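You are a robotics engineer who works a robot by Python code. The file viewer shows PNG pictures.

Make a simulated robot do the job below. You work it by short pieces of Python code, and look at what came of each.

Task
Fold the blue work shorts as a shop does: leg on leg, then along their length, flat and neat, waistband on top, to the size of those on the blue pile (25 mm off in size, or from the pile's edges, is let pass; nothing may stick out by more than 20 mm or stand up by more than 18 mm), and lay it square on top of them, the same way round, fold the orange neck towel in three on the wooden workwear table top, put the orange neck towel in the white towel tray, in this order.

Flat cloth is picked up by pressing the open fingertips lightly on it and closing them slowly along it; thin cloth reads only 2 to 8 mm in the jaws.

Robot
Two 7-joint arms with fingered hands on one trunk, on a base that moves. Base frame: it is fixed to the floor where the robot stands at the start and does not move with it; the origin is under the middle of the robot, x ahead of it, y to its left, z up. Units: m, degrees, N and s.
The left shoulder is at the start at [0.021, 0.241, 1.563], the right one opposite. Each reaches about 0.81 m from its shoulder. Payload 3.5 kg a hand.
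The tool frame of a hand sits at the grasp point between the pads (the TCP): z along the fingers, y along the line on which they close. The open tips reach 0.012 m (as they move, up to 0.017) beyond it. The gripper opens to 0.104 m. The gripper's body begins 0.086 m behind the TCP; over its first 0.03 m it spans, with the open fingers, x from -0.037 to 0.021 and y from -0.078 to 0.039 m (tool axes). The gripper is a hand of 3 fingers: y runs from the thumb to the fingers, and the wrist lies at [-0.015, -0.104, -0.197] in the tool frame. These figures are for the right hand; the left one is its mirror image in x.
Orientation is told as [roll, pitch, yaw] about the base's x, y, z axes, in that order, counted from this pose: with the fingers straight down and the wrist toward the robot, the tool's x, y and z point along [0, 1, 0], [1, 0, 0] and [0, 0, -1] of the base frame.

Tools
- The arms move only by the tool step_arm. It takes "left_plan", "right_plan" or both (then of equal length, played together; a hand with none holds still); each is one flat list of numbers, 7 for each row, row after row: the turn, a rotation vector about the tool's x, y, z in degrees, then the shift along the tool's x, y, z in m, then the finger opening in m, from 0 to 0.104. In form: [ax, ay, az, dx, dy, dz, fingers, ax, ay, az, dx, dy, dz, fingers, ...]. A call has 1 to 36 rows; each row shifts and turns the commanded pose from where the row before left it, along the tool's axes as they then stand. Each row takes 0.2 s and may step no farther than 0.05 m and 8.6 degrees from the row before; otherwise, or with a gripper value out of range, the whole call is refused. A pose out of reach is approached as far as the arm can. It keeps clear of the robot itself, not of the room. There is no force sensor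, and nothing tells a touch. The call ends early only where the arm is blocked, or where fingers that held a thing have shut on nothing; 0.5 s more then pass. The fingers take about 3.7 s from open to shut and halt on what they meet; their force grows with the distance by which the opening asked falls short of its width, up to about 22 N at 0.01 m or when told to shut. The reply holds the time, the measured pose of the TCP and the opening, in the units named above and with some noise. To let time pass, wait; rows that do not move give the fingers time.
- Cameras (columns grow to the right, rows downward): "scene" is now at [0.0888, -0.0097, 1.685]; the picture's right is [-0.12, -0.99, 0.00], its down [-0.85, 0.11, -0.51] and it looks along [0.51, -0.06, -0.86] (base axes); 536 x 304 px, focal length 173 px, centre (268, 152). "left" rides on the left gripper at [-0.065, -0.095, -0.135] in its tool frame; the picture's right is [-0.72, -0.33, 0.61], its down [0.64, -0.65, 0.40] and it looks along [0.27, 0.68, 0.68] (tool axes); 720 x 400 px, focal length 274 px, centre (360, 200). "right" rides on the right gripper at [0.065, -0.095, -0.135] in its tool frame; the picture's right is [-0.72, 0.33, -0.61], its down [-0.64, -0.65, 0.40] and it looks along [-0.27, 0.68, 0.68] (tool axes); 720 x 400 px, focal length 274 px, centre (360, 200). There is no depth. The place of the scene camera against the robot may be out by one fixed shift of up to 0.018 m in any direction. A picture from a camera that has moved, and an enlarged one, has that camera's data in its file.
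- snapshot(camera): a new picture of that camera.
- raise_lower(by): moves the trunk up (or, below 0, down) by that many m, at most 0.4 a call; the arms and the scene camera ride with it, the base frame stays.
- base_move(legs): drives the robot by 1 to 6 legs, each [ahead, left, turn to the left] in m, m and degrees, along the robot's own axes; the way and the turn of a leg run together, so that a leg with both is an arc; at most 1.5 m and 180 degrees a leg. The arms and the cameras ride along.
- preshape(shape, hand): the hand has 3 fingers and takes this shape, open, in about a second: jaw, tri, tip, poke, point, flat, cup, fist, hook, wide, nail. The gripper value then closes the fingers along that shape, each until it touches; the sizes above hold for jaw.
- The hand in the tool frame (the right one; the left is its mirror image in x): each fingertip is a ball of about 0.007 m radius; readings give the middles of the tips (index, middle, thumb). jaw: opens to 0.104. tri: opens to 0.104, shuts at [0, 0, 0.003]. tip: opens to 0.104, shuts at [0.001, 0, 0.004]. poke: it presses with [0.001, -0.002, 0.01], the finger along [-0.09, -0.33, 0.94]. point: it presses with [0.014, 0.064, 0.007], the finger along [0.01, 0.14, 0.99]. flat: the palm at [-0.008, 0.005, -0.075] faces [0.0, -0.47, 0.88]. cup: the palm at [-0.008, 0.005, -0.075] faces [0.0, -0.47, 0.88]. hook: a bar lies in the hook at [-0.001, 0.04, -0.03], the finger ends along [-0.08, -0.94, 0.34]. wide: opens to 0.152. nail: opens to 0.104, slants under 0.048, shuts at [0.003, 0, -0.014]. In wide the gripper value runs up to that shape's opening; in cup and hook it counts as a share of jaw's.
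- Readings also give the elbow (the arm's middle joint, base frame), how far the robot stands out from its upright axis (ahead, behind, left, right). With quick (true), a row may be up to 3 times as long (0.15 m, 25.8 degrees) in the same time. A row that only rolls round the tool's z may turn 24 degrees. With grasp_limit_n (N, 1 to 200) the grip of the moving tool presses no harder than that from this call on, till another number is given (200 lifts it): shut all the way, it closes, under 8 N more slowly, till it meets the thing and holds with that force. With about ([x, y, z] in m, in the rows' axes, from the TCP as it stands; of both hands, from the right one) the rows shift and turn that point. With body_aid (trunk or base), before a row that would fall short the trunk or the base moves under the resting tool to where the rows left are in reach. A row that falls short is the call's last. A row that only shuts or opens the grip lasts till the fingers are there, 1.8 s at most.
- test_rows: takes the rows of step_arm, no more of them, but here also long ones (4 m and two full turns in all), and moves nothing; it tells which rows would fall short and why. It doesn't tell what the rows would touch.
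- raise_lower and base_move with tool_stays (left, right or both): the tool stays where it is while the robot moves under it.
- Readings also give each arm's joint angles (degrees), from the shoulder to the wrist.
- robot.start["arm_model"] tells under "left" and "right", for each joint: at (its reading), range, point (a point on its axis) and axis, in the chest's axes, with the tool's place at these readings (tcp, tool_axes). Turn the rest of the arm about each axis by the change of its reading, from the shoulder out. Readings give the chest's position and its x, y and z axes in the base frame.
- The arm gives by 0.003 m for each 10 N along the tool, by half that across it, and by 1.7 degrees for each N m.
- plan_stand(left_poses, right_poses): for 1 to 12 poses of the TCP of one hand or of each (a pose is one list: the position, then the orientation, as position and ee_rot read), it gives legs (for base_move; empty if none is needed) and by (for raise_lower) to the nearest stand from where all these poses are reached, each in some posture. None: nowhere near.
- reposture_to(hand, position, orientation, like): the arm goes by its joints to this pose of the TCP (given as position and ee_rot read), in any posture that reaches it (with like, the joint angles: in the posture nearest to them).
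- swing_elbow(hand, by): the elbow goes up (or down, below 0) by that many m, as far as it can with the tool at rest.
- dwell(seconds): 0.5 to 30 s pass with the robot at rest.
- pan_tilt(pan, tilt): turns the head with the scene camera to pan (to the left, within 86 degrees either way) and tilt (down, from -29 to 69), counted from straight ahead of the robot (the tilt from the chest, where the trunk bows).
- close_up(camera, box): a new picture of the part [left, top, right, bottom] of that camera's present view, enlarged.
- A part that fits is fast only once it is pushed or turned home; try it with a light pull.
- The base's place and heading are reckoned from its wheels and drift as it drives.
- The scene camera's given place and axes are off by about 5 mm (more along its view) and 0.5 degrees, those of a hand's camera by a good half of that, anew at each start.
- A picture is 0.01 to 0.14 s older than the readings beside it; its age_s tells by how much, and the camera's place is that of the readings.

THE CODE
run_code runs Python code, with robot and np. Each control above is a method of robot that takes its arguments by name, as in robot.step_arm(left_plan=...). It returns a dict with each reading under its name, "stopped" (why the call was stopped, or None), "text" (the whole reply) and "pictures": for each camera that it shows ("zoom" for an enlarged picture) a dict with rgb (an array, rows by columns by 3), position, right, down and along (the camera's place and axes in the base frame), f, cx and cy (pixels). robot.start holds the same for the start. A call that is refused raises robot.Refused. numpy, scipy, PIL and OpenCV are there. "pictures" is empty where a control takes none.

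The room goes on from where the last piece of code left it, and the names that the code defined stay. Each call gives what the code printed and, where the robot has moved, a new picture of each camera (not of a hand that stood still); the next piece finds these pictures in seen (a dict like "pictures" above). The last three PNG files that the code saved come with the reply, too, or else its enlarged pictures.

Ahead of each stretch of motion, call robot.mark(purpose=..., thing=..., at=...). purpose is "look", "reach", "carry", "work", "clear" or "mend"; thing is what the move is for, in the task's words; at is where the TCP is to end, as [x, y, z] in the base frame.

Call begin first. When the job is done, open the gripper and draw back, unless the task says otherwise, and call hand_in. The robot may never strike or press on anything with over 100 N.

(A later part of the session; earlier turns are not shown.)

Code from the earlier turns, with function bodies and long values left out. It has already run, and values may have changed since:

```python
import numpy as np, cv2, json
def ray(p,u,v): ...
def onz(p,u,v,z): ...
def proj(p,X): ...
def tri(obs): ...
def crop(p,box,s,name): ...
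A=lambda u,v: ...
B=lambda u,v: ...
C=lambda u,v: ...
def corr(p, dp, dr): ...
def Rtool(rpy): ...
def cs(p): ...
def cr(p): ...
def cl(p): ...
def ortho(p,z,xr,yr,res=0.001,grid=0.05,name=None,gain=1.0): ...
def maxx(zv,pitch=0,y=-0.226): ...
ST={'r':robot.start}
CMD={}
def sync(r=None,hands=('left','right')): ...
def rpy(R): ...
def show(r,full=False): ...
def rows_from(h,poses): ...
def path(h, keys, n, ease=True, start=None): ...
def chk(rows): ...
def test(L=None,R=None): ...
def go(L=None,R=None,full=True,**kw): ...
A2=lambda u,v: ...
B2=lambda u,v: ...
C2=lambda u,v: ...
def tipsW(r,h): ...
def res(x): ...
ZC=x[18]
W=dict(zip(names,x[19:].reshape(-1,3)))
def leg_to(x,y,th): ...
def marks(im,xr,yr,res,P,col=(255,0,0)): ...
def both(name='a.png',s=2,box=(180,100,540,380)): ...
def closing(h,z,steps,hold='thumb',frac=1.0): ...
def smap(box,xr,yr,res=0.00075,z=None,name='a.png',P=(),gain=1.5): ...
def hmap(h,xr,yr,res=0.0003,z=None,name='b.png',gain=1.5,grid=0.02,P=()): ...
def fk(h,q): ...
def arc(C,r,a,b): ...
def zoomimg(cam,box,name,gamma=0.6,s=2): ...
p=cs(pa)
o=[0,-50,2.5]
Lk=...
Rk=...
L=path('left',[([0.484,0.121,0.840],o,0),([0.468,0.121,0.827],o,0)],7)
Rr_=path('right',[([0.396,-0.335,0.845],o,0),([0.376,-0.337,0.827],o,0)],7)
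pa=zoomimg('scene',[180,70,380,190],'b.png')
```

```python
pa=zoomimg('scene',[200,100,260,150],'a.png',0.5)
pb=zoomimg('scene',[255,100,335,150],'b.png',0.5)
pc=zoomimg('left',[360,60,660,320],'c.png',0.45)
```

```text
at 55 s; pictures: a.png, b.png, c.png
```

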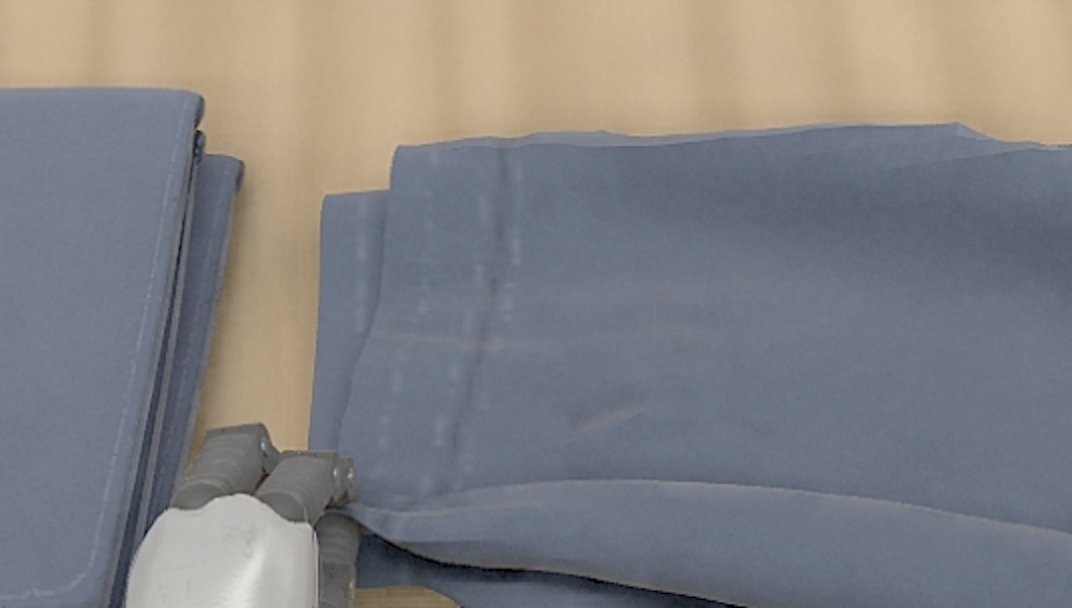

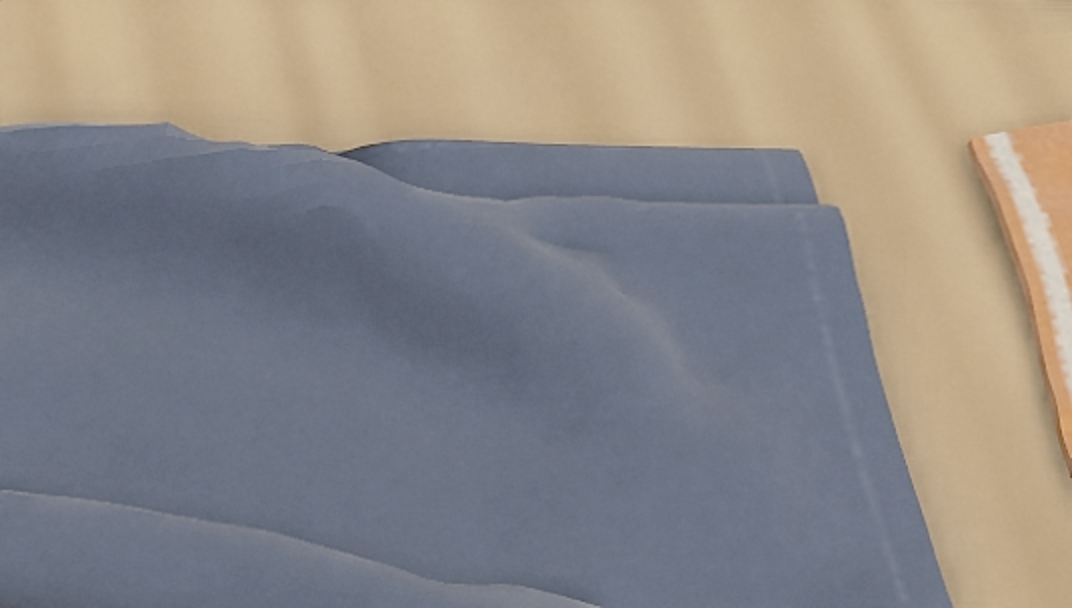

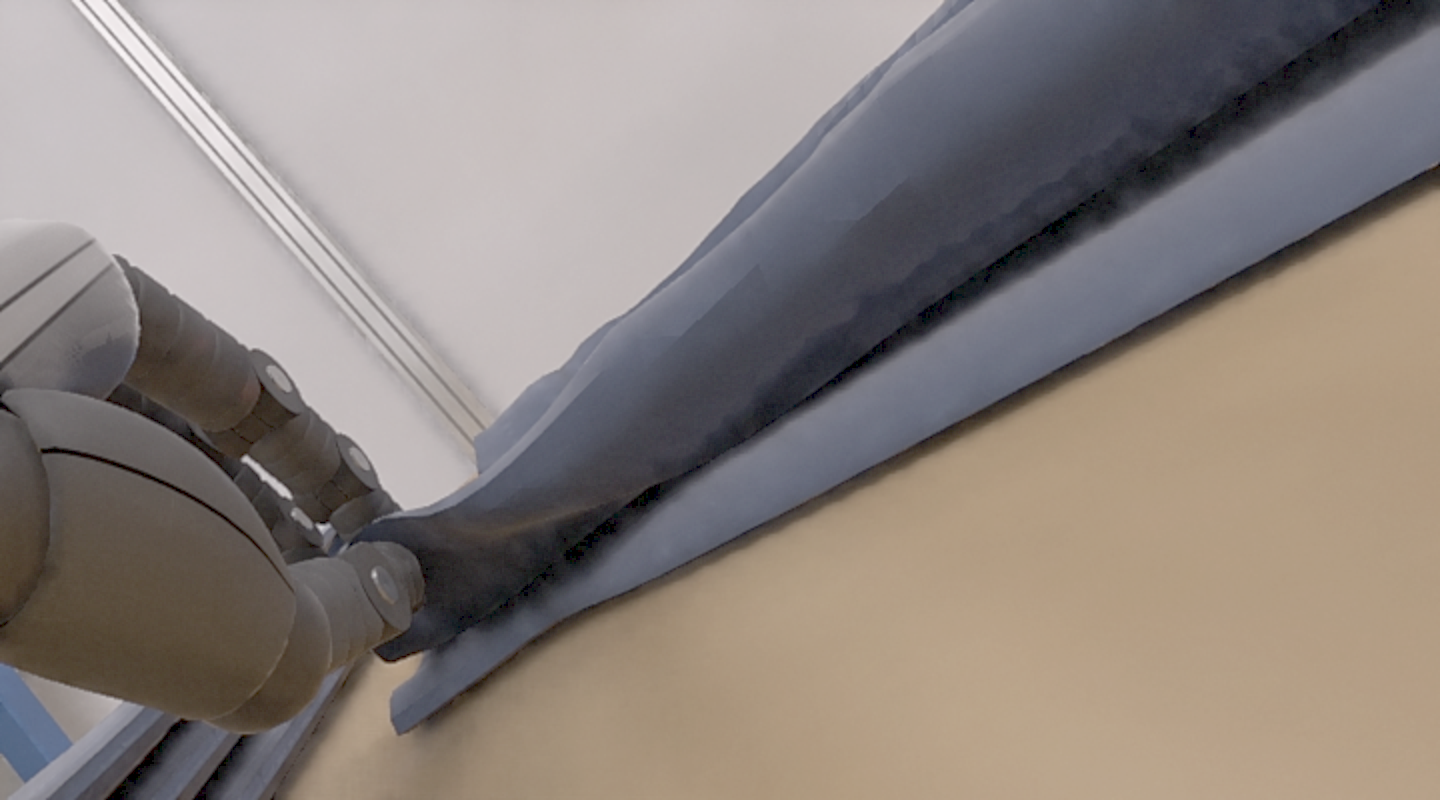

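```python
print(tri([(cs(pa),398/2,146/2),(cl(pc),476/2,438/2)]))
print(tri([(cs(pa),398/2,146/2),(cl(pc),478/2,455/2)]))
print(cl(pc)['position'], cs(pa)['position'])
for zz in (0.807,0.815,0.825,0.84): print(zz,onz(cs(pa),325/2,195/2,zz).round(3),onz(cs(pa),398/2,146/2,zz).round(3))
print(onz(cl(pc),395/2,705/2,0.8075),onz(cl(pc),400/2,735/2,0.8025))
```

```text
(array([0.63443666, 0.11523671, 0.83203725]), [array([-2. ,  0.1]), array([ 1.6, -1. ])])
(array([0.64010543, 0.11884969, 0.82602424]), [array([-3.9,  0.2]), array([ 3.1, -1.9])])
[0.307001   0.05146745 0.84211692] [ 0.08309306 -0.09469327  1.4085998 ]
0.807 [0.634 0.148 0.807] [0.658 0.123 0.807]
0.815 [0.627 0.144 0.815] [0.651 0.12  0.815]
0.825 [0.618 0.14  0.825] [0.641 0.116 0.825]
0.84 [0.604 0.134 0.84 ] [0.627 0.111 0.84 ]
[0.46151225 0.12984712 0.8075    ] [0.46040006 0.13266399 0.8025    ]
at 55 s; pictures: none, as the robot has not moved
```

```python
robot.mark(purpose='mend',thing='blue work shorts',at=[0.41,-0.331,0.83])
L=path('left',[([0.56,0.127,0.915],o,0,1),([0.665,0.137,0.984],o,0,1.1)],13)
Rr_=path('right',[([0.52,-0.324,0.975],o,0,1),([0.675,-0.315,1.088],o,0,1.1)],13)
Lk=[([0.655,0.139,0.982],o,0,0.1),([0.617,0.139,0.966],o,0,0.16),([0.580,0.137,0.928],o,0,0.2)]
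Rk=[([0.668,-0.314,1.076],o,0,0.1),([0.618,-0.314,1.062],o,0,0.16),([0.555,-0.319,0.999],o,0,0.2)]
L+=path('left',Lk,10,start=L[-1]); Rr_+=path('right',Rk,10,start=Rr_[-1])
print([round(float(np.linalg.norm(a[0]-b[0])),3) for a,b in zip(L,Rr_)])
r=go(L,Rr_)
pa=zoomimg('scene',[180,60,380,180],'b.png')
pc=zoomimg('left',[300,100,720,400],'c.png',0.45)
```

```text
[0.465, 0.463, 0.461, 0.459, 0.458, 0.457, 0.457, 0.457, 0.459, 0.46, 0.461, 0.463, 0.464, 0.464, 0.463, 0.463, 0.463, 0.463, 0.463, 0.463, 0.462, 0.462, 0.462]
t 59.8 stopped None
  left [0.5799, 0.1369, 0.9275] [0.4, -50.0, 2.0] open 0.0053 elbow [0.098, 0.22, 1.029] q [22.7, 12.6, -30.4, 72.9, -76.8, -20.7, 98.2]
     tips [[-0.0063, 0.0138, 0.0054], [0.0108, 0.0056, 0.0015], [-0.0041, 0.0, -0.0011]] cmd [0.58  0.137 0.928]
  right [0.5548, -0.3188, 0.9994] [0.3, -50.0, 2.0] open 0.0032 elbow [0.064, -0.3889, 1.008] q [2.6, 13.4, -1.4, 105.3, -14.6, -18.6, 27.6]
     tips [[0.0065, 0.0101, 0.0049], [-0.0105, 0.005, 0.0022], [0.0005, -0.003, -0.0007]] cmd [ 0.555 -0.319  0.999]
  base [-0.0327, -0.0879, 5.8] out [0.66, 0.24, 0.36, 0.36] chest [-0.0116, -0.0854, 1.3035] [0.9925, 0.1044, -0.0628] travel [-0.398, 0.356]
at 61 s; pictures: scene, right, left, b.png, c.png
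```

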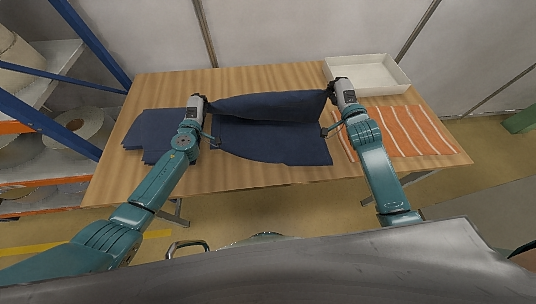

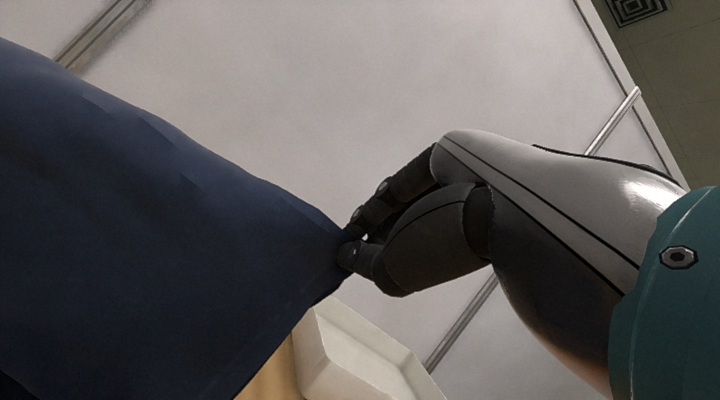

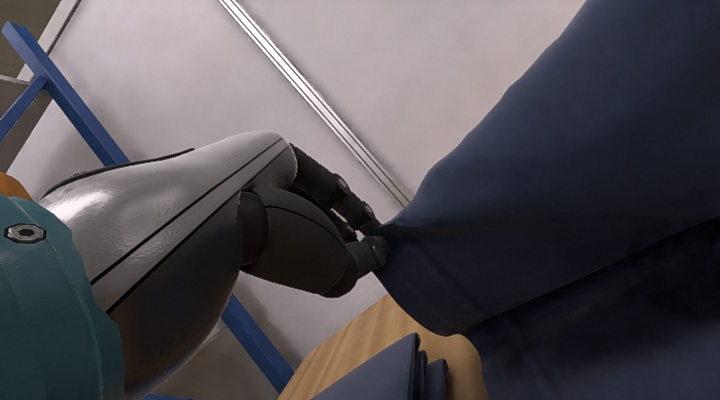

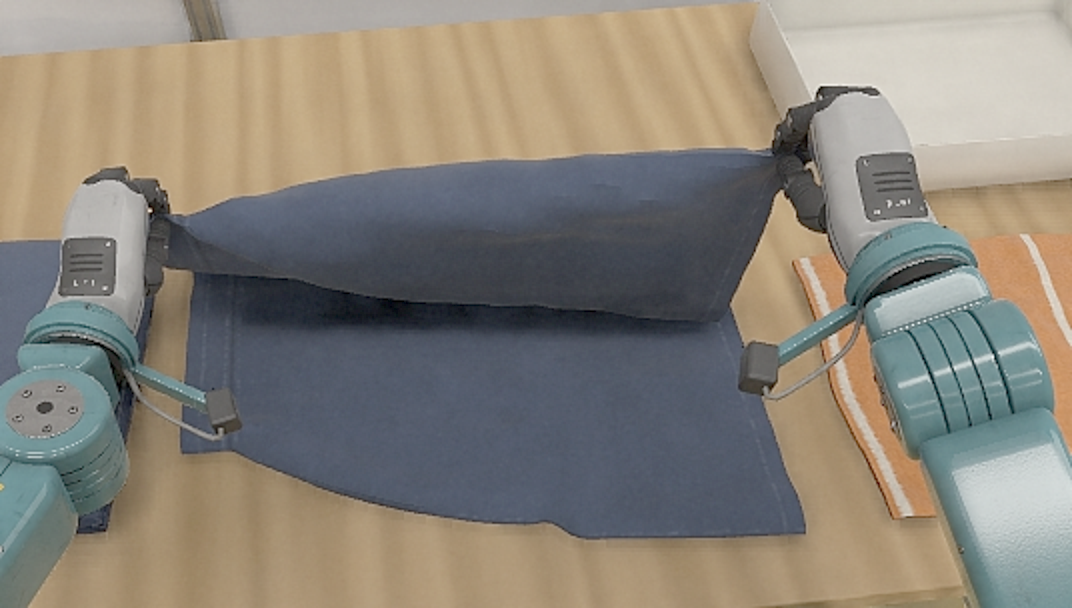

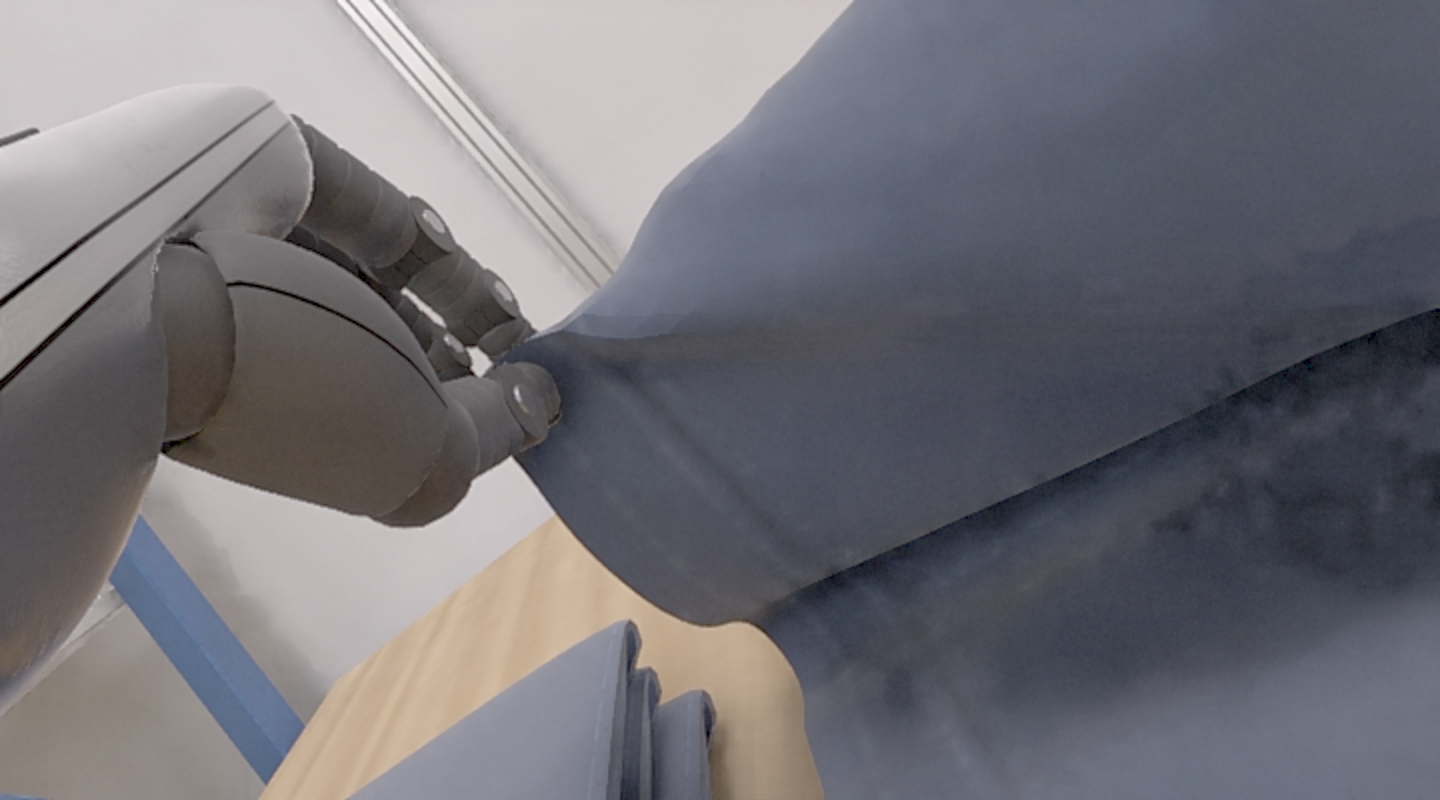

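```python
robot.mark(purpose='work',thing='blue work shorts',at=[0.41,-0.331,0.835])
Lk=[([0.542,0.134,0.888],o,0,0.22),([0.515,0.131,0.860],o,0,0.18),([0.500,0.129,0.835],o,0,0.12)]
Rk=[([0.484,-0.324,0.926],o,0,0.22),([0.428,-0.327,0.870],o,0,0.18),([0.411,-0.328,0.836],o,0,0.12)]
L=path('left',Lk,13); Rr_=path('right',Rk,13)
print([round(float(np.linalg.norm(a[0]-b[0])),3) for a,b in zip(L,Rr_)])
r=go(L,Rr_)
pa=zoomimg('scene',[180,70,380,190],'b.png')
smap([180,70,380,190],(0.3,0.8),(-0.45,0.3),P=W.values());
```

```text
[0.462, 0.462, 0.462, 0.462, 0.463, 0.463, 0.464, 0.465, 0.466, 0.466, 0.466, 0.466, 0.466]
t 63.9 stopped None
  left [0.5, 0.1296, 0.8352] [0.4, -50.1, 1.9] open 0.0053 elbow [0.056, 0.231, 1.018] q [15.2, 16.4, -41.8, 66.8, -101.8, -33.8, 129.9]
     tips [[-0.0063, 0.0138, 0.0054], [0.0108, 0.0056, 0.0015], [-0.0041, 0.0, -0.0011]] cmd [0.5   0.129 0.835]
  right [0.4112, -0.3275, 0.8367] [0.3, -50.0, 2.1] open 0.0032 elbow [-0.054, -0.327, 1.012] q [-18.4, -1.8, 10.5, 90.4, -20.1, 20.0, 21.1]
     tips [[0.0063, 0.0101, 0.0042], [-0.0105, 0.005, 0.0022], [0.0005, -0.003, -0.0007]] cmd [ 0.411 -0.328  0.836]
  base [-0.0327, -0.0879, 5.8] out [0.58, 0.24, 0.38, 0.34] chest [-0.0118, -0.0854, 1.3036] [0.9926, 0.1044, -0.0627] travel [-0.398, 0.356]
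at 64 s; pictures: scene, right, left, b.png, a.png
```

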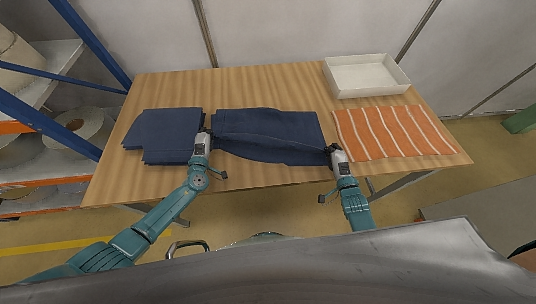

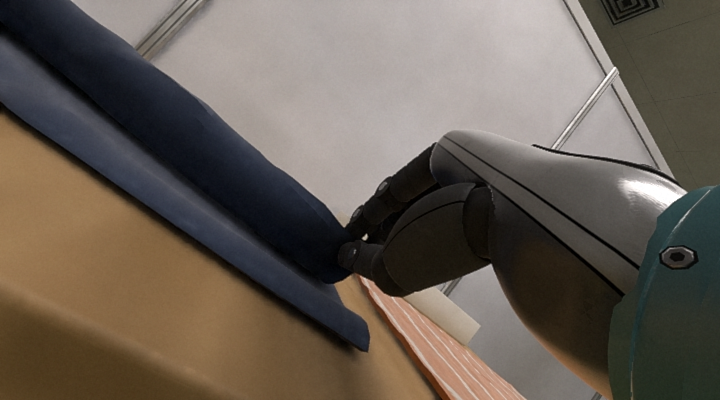

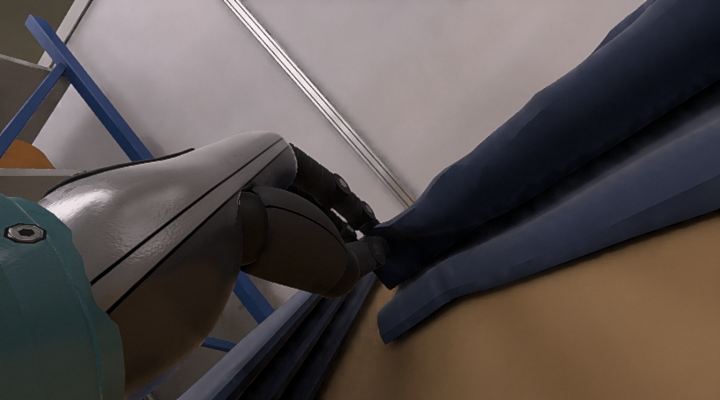

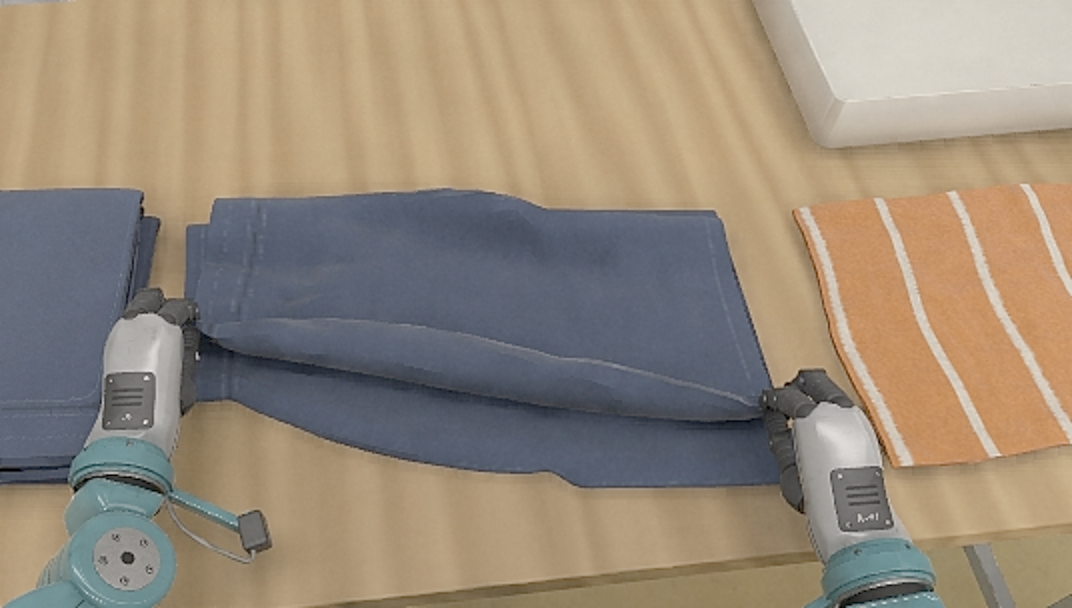

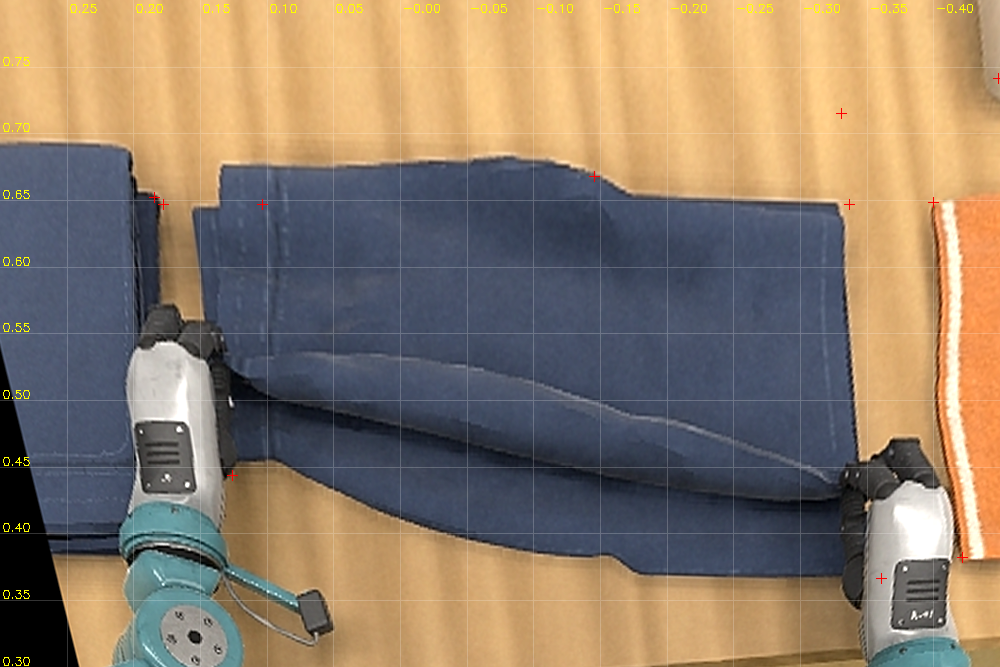

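```python
robot.mark(purpose='clear',thing='blue work shorts',at=[0.35,-0.33,0.88])
def rel(h,keys,n):
    P=CMD[h][0]; return path(h,[(P+np.array(k[0]),)+tuple(k[1:]) for k in keys],n)
ks=[([-0.006,0,0.0],[0,-48,2.5],0.016,0.3),([-0.03,0,0.002],[0,-44,2.5],0.026,0.3),([-0.06,0,0.018],[0,-38,2.5],0.03,0.25),([-0.07,0,0.05],[0,-32,2.5],0.03,0.2)]
L=rel('left',ks,11); Rr_=rel('right',ks,11)
for pl in (L,Rr_):
    for i in range(len(pl)): pl[i]=(pl[i][0],pl[i][1],[0.012,0.016,0.02,0.024][i] if i<4 else 0.028)
r=go(L,Rr_)
pa=zoomimg('scene',[180,70,380,190],'b.png')
smap([180,70,380,190],(0.3,0.8),(-0.45,0.3),P=W.values());
```

```text
t 66.8 stopped None
  left [0.4295, 0.1293, 0.8846] [-0.1, -32.2, 2.5] open 0.0271 elbow [-0.002, 0.28, 1.027] q [4.6, 27.2, -36.8, 105.3, -35.8, -40.3, 65.0]
     tips [[-0.0063, 0.0212, 0.0039], [0.0114, 0.0214, 0.0039], [0.0002, -0.0226, 0.0029]] cmd [0.43  0.129 0.885]
  right [0.341, -0.3272, 0.8877] [0.0, -32.1, 2.5] open 0.0278 elbow [-0.123, -0.395, 1.053] q [-35.0, 10.4, 1.9, 123.6, -15.2, -17.4, 26.3]
     tips [[0.006, 0.0207, 0.0046], [-0.0104, 0.0213, 0.0033], [0.0003, -0.0221, 0.0027]] cmd [ 0.341 -0.328  0.886]
  base [-0.0327, -0.0879, 5.8] out [0.52, 0.24, 0.44, 0.35] chest [-0.012, -0.0854, 1.3036] [0.9926, 0.1044, -0.0626] travel [-0.398, 0.356]
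at 67 s; pictures: scene, right, left, b.png, a.png
```

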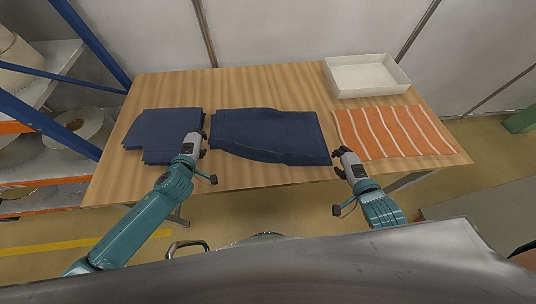

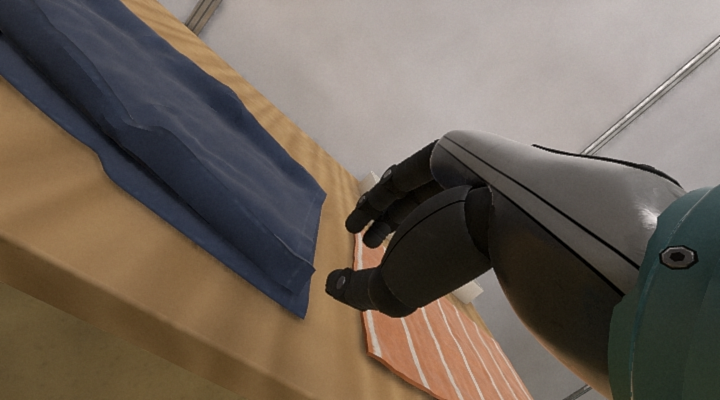

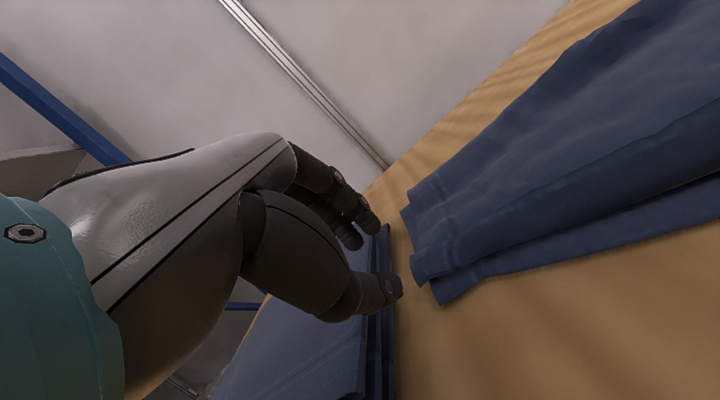

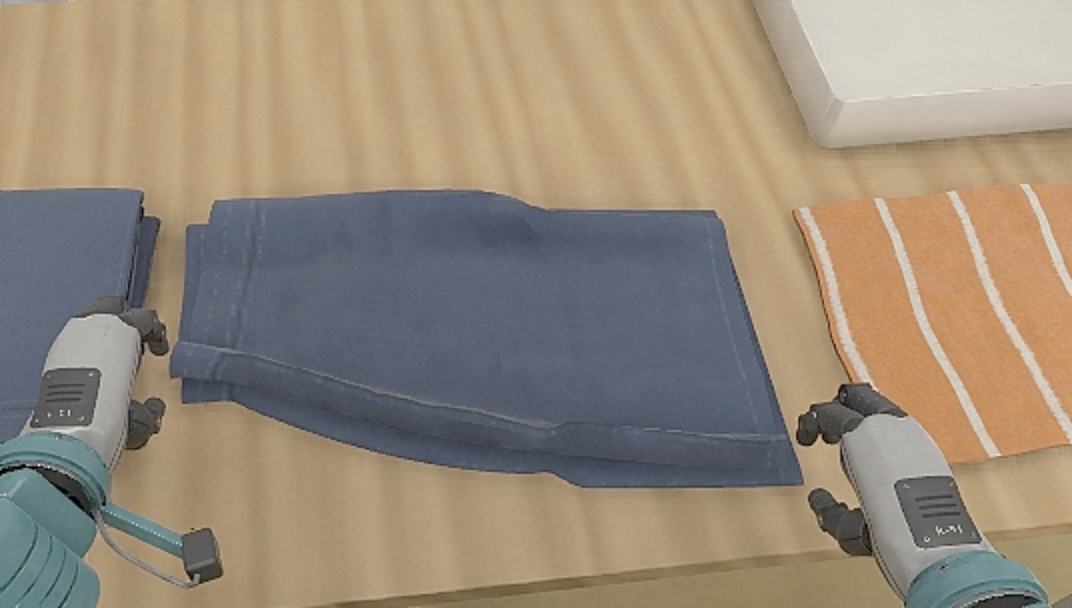

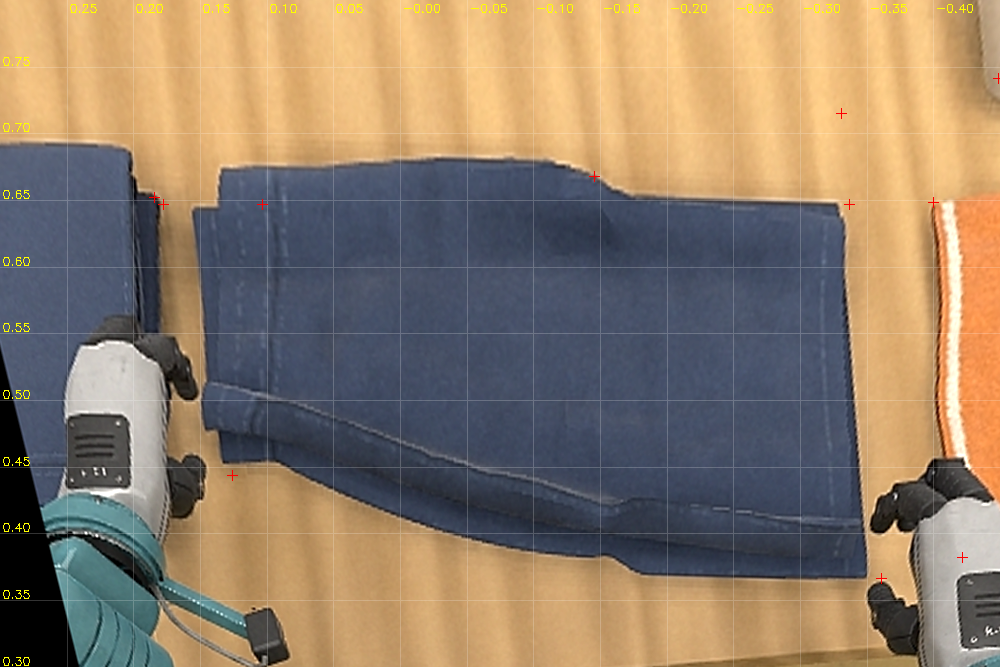

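```python
pa=zoomimg('left',[380,160,560,320],'a.png',0.45)
pb=zoomimg('right',[60,100,340,330],'b.png',0.45)
pc=zoomimg('scene',[200,125,345,175],'c.png',0.5)
```

```text
at 67 s; pictures: a.png, b.png, c.png
```

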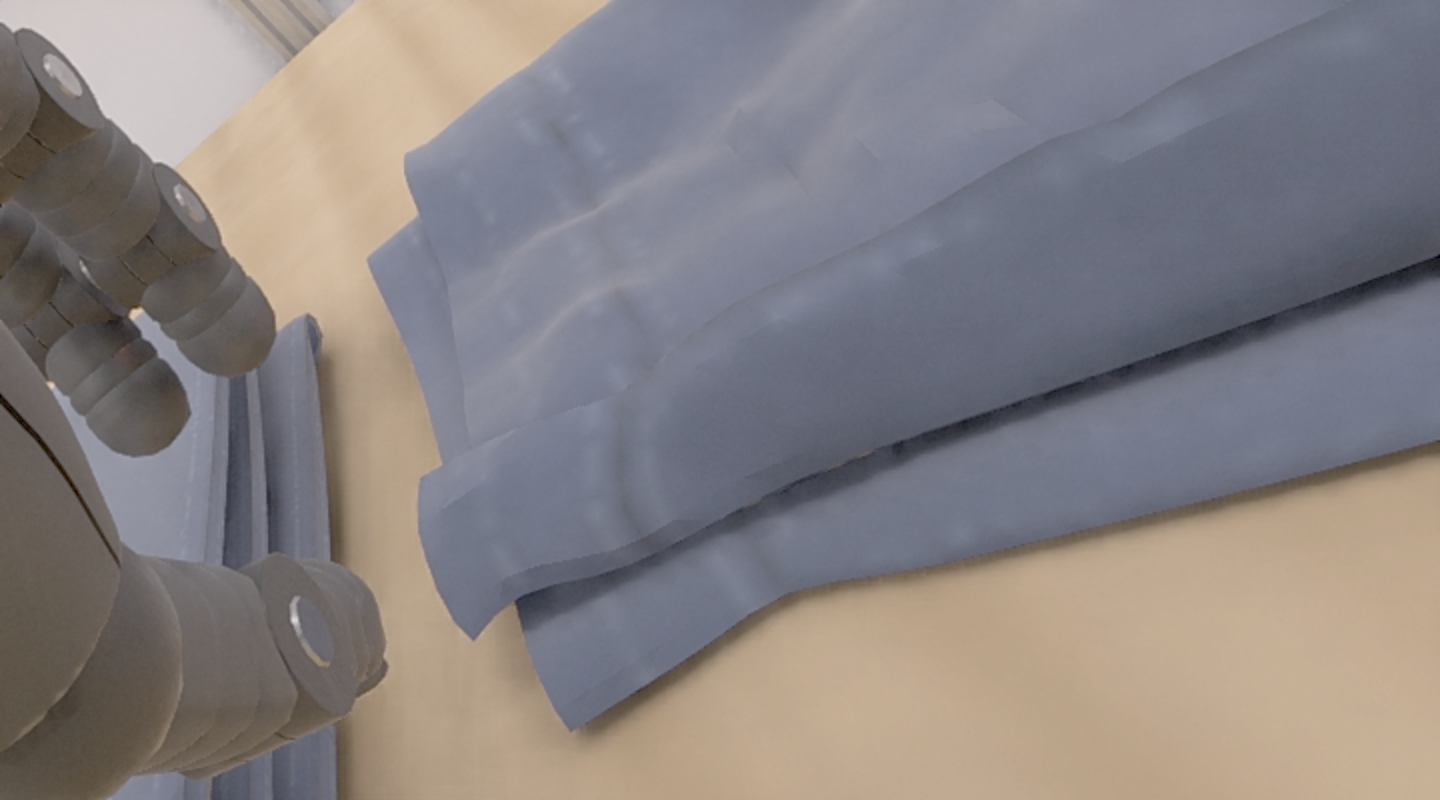

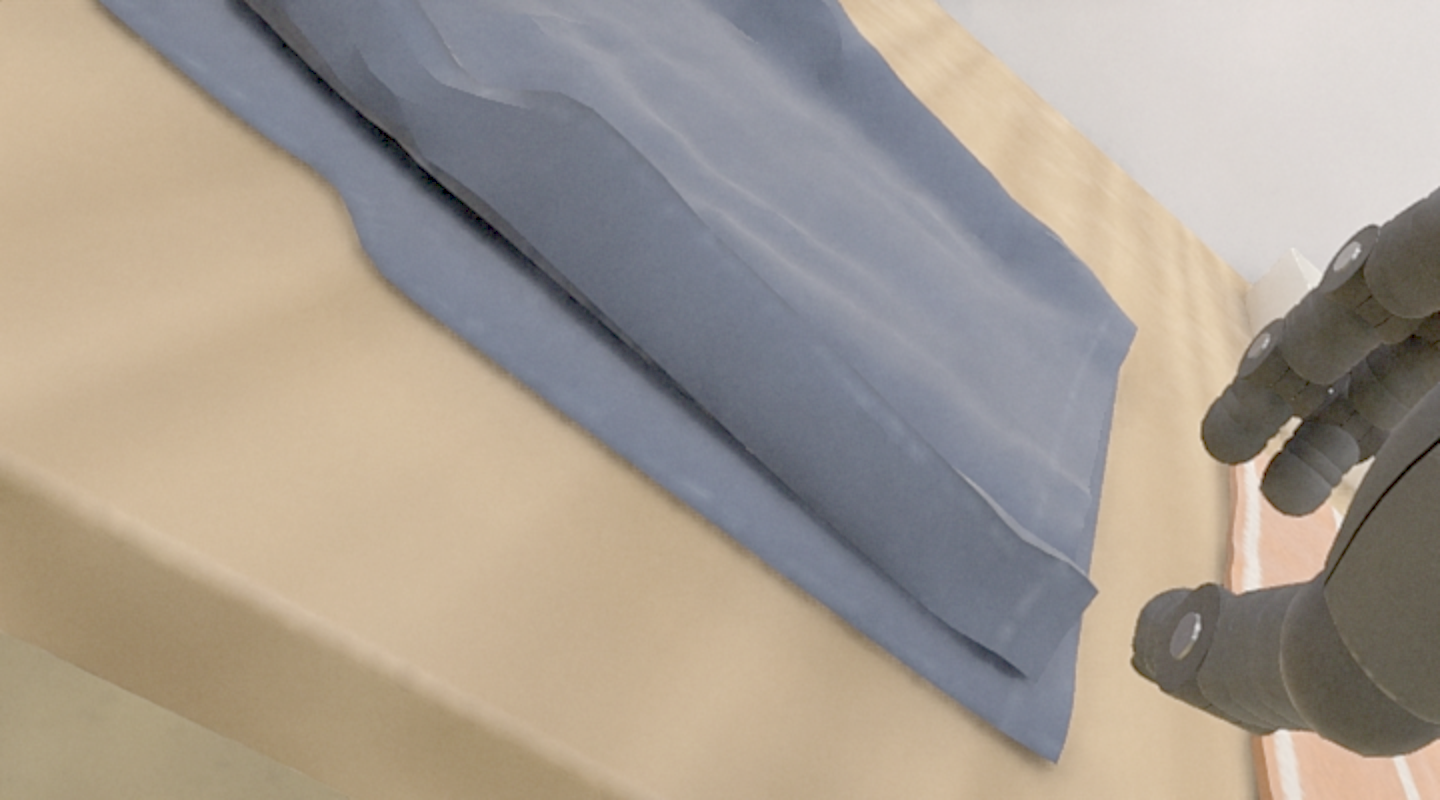

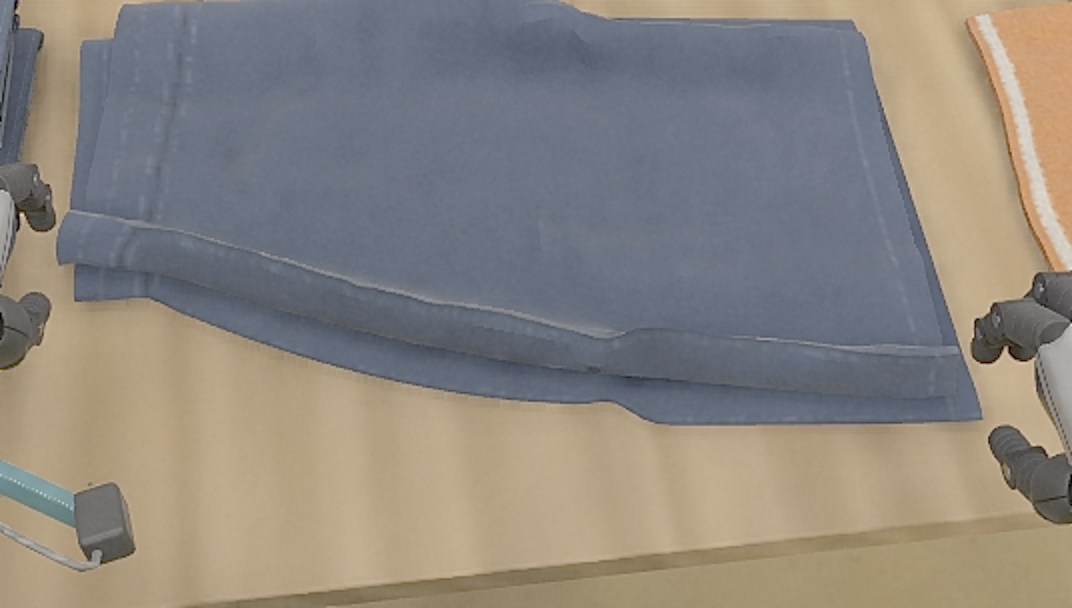

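```python
print(tri([(cs(pc),957/2,348/2),(cr(pb),1097/2,592/2)]), tri([(cs(pc),950/2,397/2),(cr(pb),1030/2,680/2)]), tri([(cs(pc),982/2,419/2),(cr(pb),1058/2,763/2)]))
print(tri([(cs(pc),68/2,211/2),(cl(pa),421/2,478/2)]), tri([(cs(pc),60/2,264/2),(cl(pa),474/2,640/2)]), tri([(cs(pc),75/2,300/2),(cl(pa),572/2,730/2)]))
print('fold',tri([(cs(pc),118/2,8/2),(cl(pa),406/2,155/2)]), tri([(cs(pc),81/2,42/2),(cl(pa),368/2,261/2)]))
r=robot.dwell(seconds=2); show(r)
pa=zoomimg('left',[380,160,560,320],'a.png',0.45)
pb=zoomimg('right',[60,100,340,330],'b.png',0.45)
```

```text
(array([ 0.39893421, -0.33654135,  0.82742445]), [array([-0., -0.]), array([0.1, 0.1])]) (array([ 0.37989448, -0.33456591,  0.80894718]), [array([-0., -0.]), array([0.1, 0. ])]) (array([ 0.36957897, -0.3508908 ,  0.80293359]), [array([-0.2, -0. ]), array([0.4, 0.2])])
(array([0.4975794 , 0.13720708, 0.82991055]), [array([-0.4, -0. ]), array([ 0.9, -0.5])]) (array([0.47424321, 0.14321631, 0.81238638]), [array([-0.2, -0. ]), array([ 0.4, -0.2])]) (array([0.4579581 , 0.13589687, 0.80040574]), [array([ 0., -0.]), array([-0. ,  0.1])])
fold (array([0.64810419, 0.12698082, 0.83061421]), [array([0.8, 0.1]), array([-1.5,  0.7])]) (array([0.63219512, 0.1514532 , 0.81884095]), [array([ 0.2, -0. ]), array([-0.3,  0.2])])
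t 68.8 stopped None
  left [0.4299, 0.1293, 0.8844] [-0.1, -32.2, 2.5] open 0.0271 elbow [-0.002, 0.28, 1.026] q [4.6, 27.1, -36.8, 105.3, -35.8, -40.2, 65.1]
  right [0.3413, -0.3275, 0.8874] [0.0, -32.1, 2.5] open 0.0278 elbow [-0.122, -0.394, 1.053] q [-35.0, 10.3, 2.0, 123.5, -15.3, -17.3, 26.3]
  base [-0.0327, -0.0879, 5.8] out [0.52, 0.24, 0.44, 0.35] chest [-0.0118, -0.0855, 1.3036] [0.9926, 0.1044, -0.0627] travel [-0.398, 0.356]
at 69 s; pictures: scene, a.png, b.png
```

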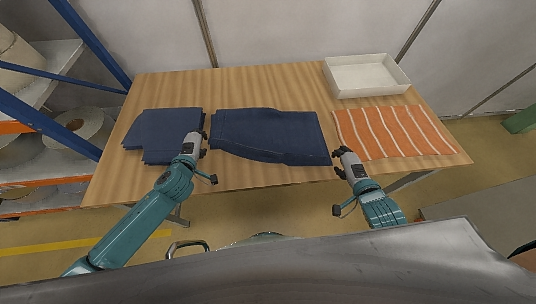

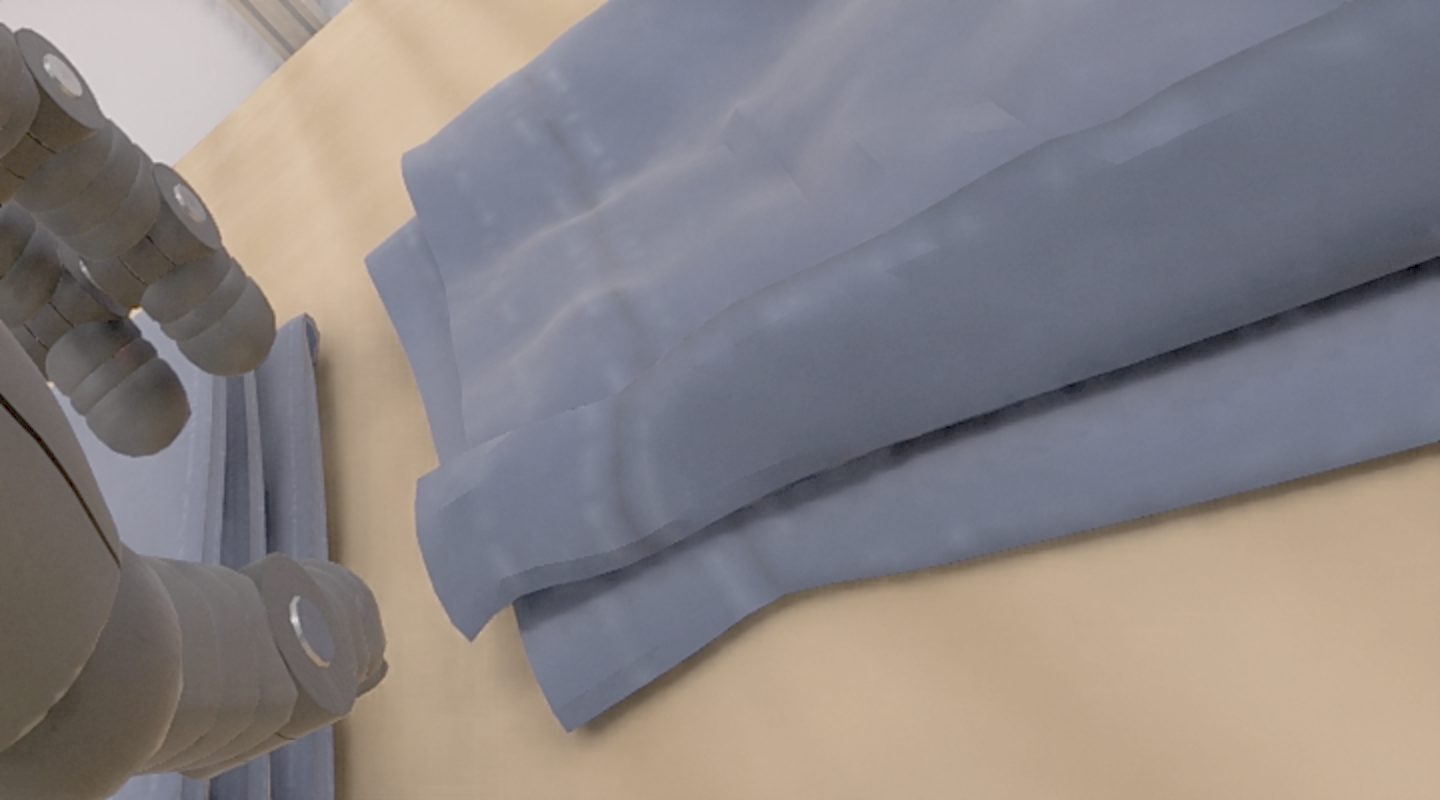

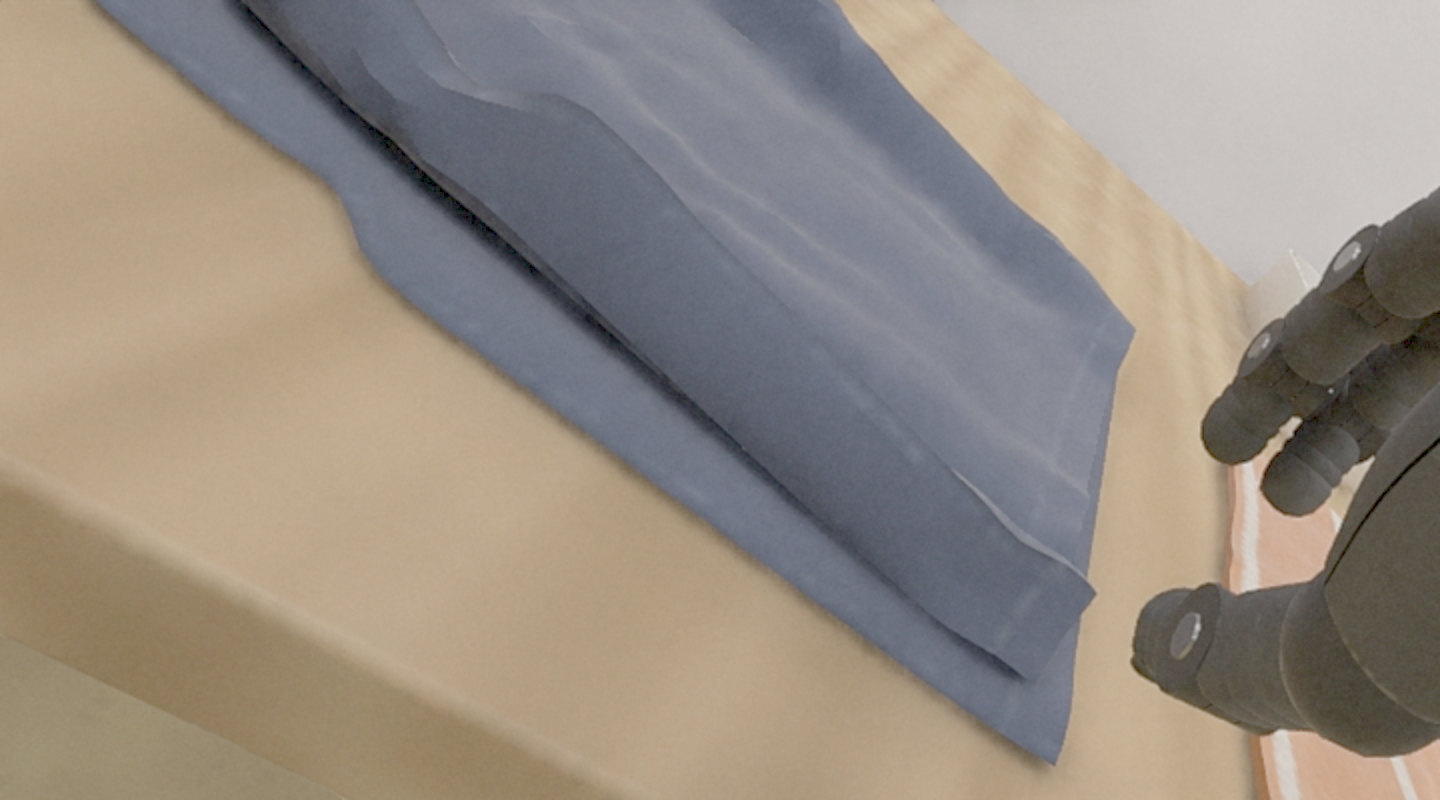

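```python
robot.mark(purpose='mend',thing='blue work shorts',at=[0.325,-0.24,0.822])
sync(ST['r'])
OP=0.05; fo=0.032
def tcp_for_fingers(F,yaw,z): 
    a=np.radians(yaw); return [F[0]-fo*np.cos(a),F[1]-fo*np.sin(a),z]
L=path('left',[(tcp_for_fingers((0.488,0.03),-10,0.865),[0,-5,-10],OP),(tcp_for_fingers((0.488,0.025),-12,0.824),[0,0,-12],OP)],10)
Rr_=path('right',[(tcp_for_fingers((0.432,-0.245),0,0.865),[0,-5,0],OP),(tcp_for_fingers((0.432,-0.24),0,0.824),[0,0,0],OP)],10)
for pl in (L,Rr_):
    for i in range(len(pl)): pl[i]=(pl[i][0],pl[i][1],OP)
L+=path('left',[(tcp_for_fingers((0.428,0.045),-12,0.822),None,None)],8,start=L[-1])
Rr_+=path('right',[(tcp_for_fingers((0.374,-0.238),0,0.822),None,None)],8,start=Rr_[-1])
test(L,Rr_)
r=go(L,Rr_)
pa=zoomimg('scene',[180,70,380,190],'b.png')
```

```text
L (18, np.float64(4.81), np.float64(0.0197))
R (18, np.float64(4.47), np.float64(0.0187))
every row is in reach
left fingertips at the last pose, as now bent (base frame): [[0.416, 0.042, 0.818], [0.42, 0.058, 0.818], [0.375, 0.056, 0.819]]
right fingertips at the last pose, as now bent (base frame): [[0.363, -0.232, 0.818], [0.363, -0.249, 0.818], [0.32, -0.238, 0.819]]
t 72.8 stopped None
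  left [0.3969, 0.0517, 0.822] [0.2, 0.0, -12.1] open 0.0486 elbow [0.083, 0.267, 1.039] q [22.9, 23.5, -50.8, 96.6, 8.5, -59.9, 36.1]
     tips [[-0.0054, 0.0329, 0.0037], [0.0106, 0.0319, 0.0043], [0.0013, -0.0331, 0.0028]] cmd [0.3967 0.0517 0.822 ]
  right [0.3422, -0.2383, 0.8216] [-0.2, 0.0, 0.1] open 0.0488 elbow [-0.01, -0.383, 1.009] q [-11.1, 12.3, -18.8, 116.0, -11.9, -65.6, 31.0]
     tips [[0.0057, 0.0317, 0.0039], [-0.011, 0.0318, 0.0043], [0.0002, -0.0335, 0.0031]] cmd [ 0.342 -0.238  0.822]
  base [-0.0327, -0.0879, 5.8] out [0.51, 0.24, 0.41, 0.36] chest [-0.0117, -0.0855, 1.3039] [0.9926, 0.1045, -0.0626] travel [-0.398, 0.356]
at 73 s; pictures: scene, right, left, b.png
```

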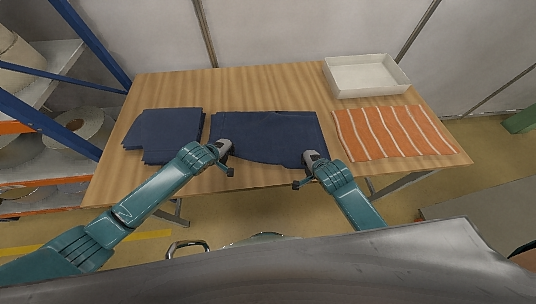

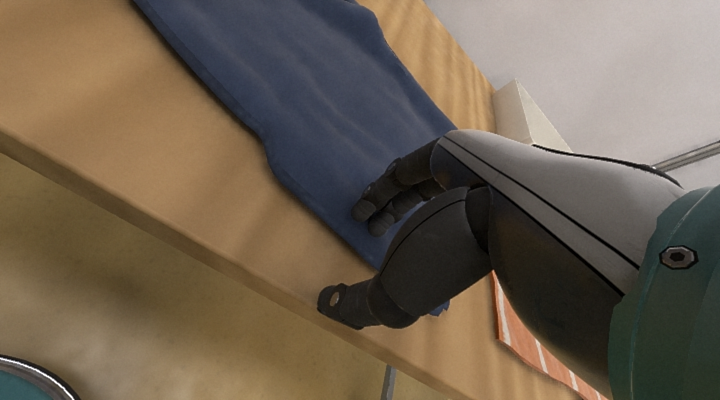

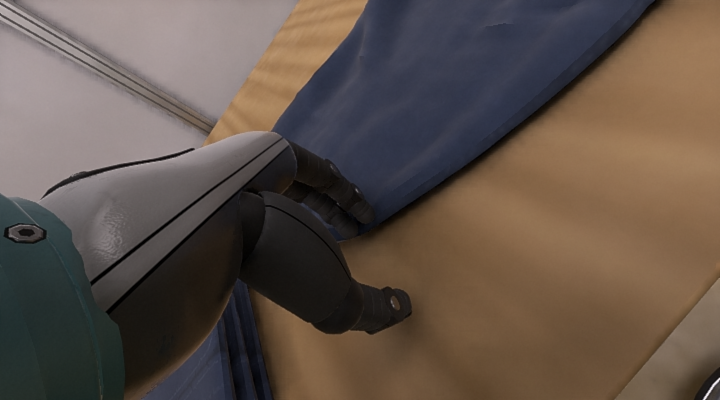

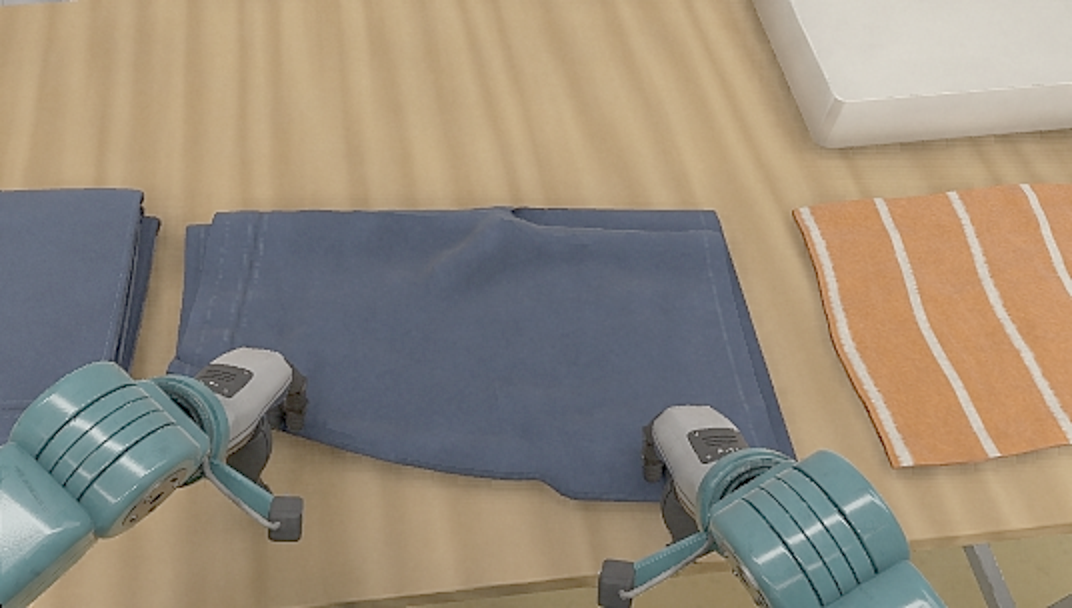

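```python
smap([180,70,380,190],(0.3,0.8),(-0.45,0.3),z=0.81);
pb=zoomimg('right',[200,100,500,350],'b.png',0.45)
pc=zoomimg('left',[250,0,720,280],'c.png',0.45)
```

```text
at 73 s; pictures: a.png, b.png, c.png
```

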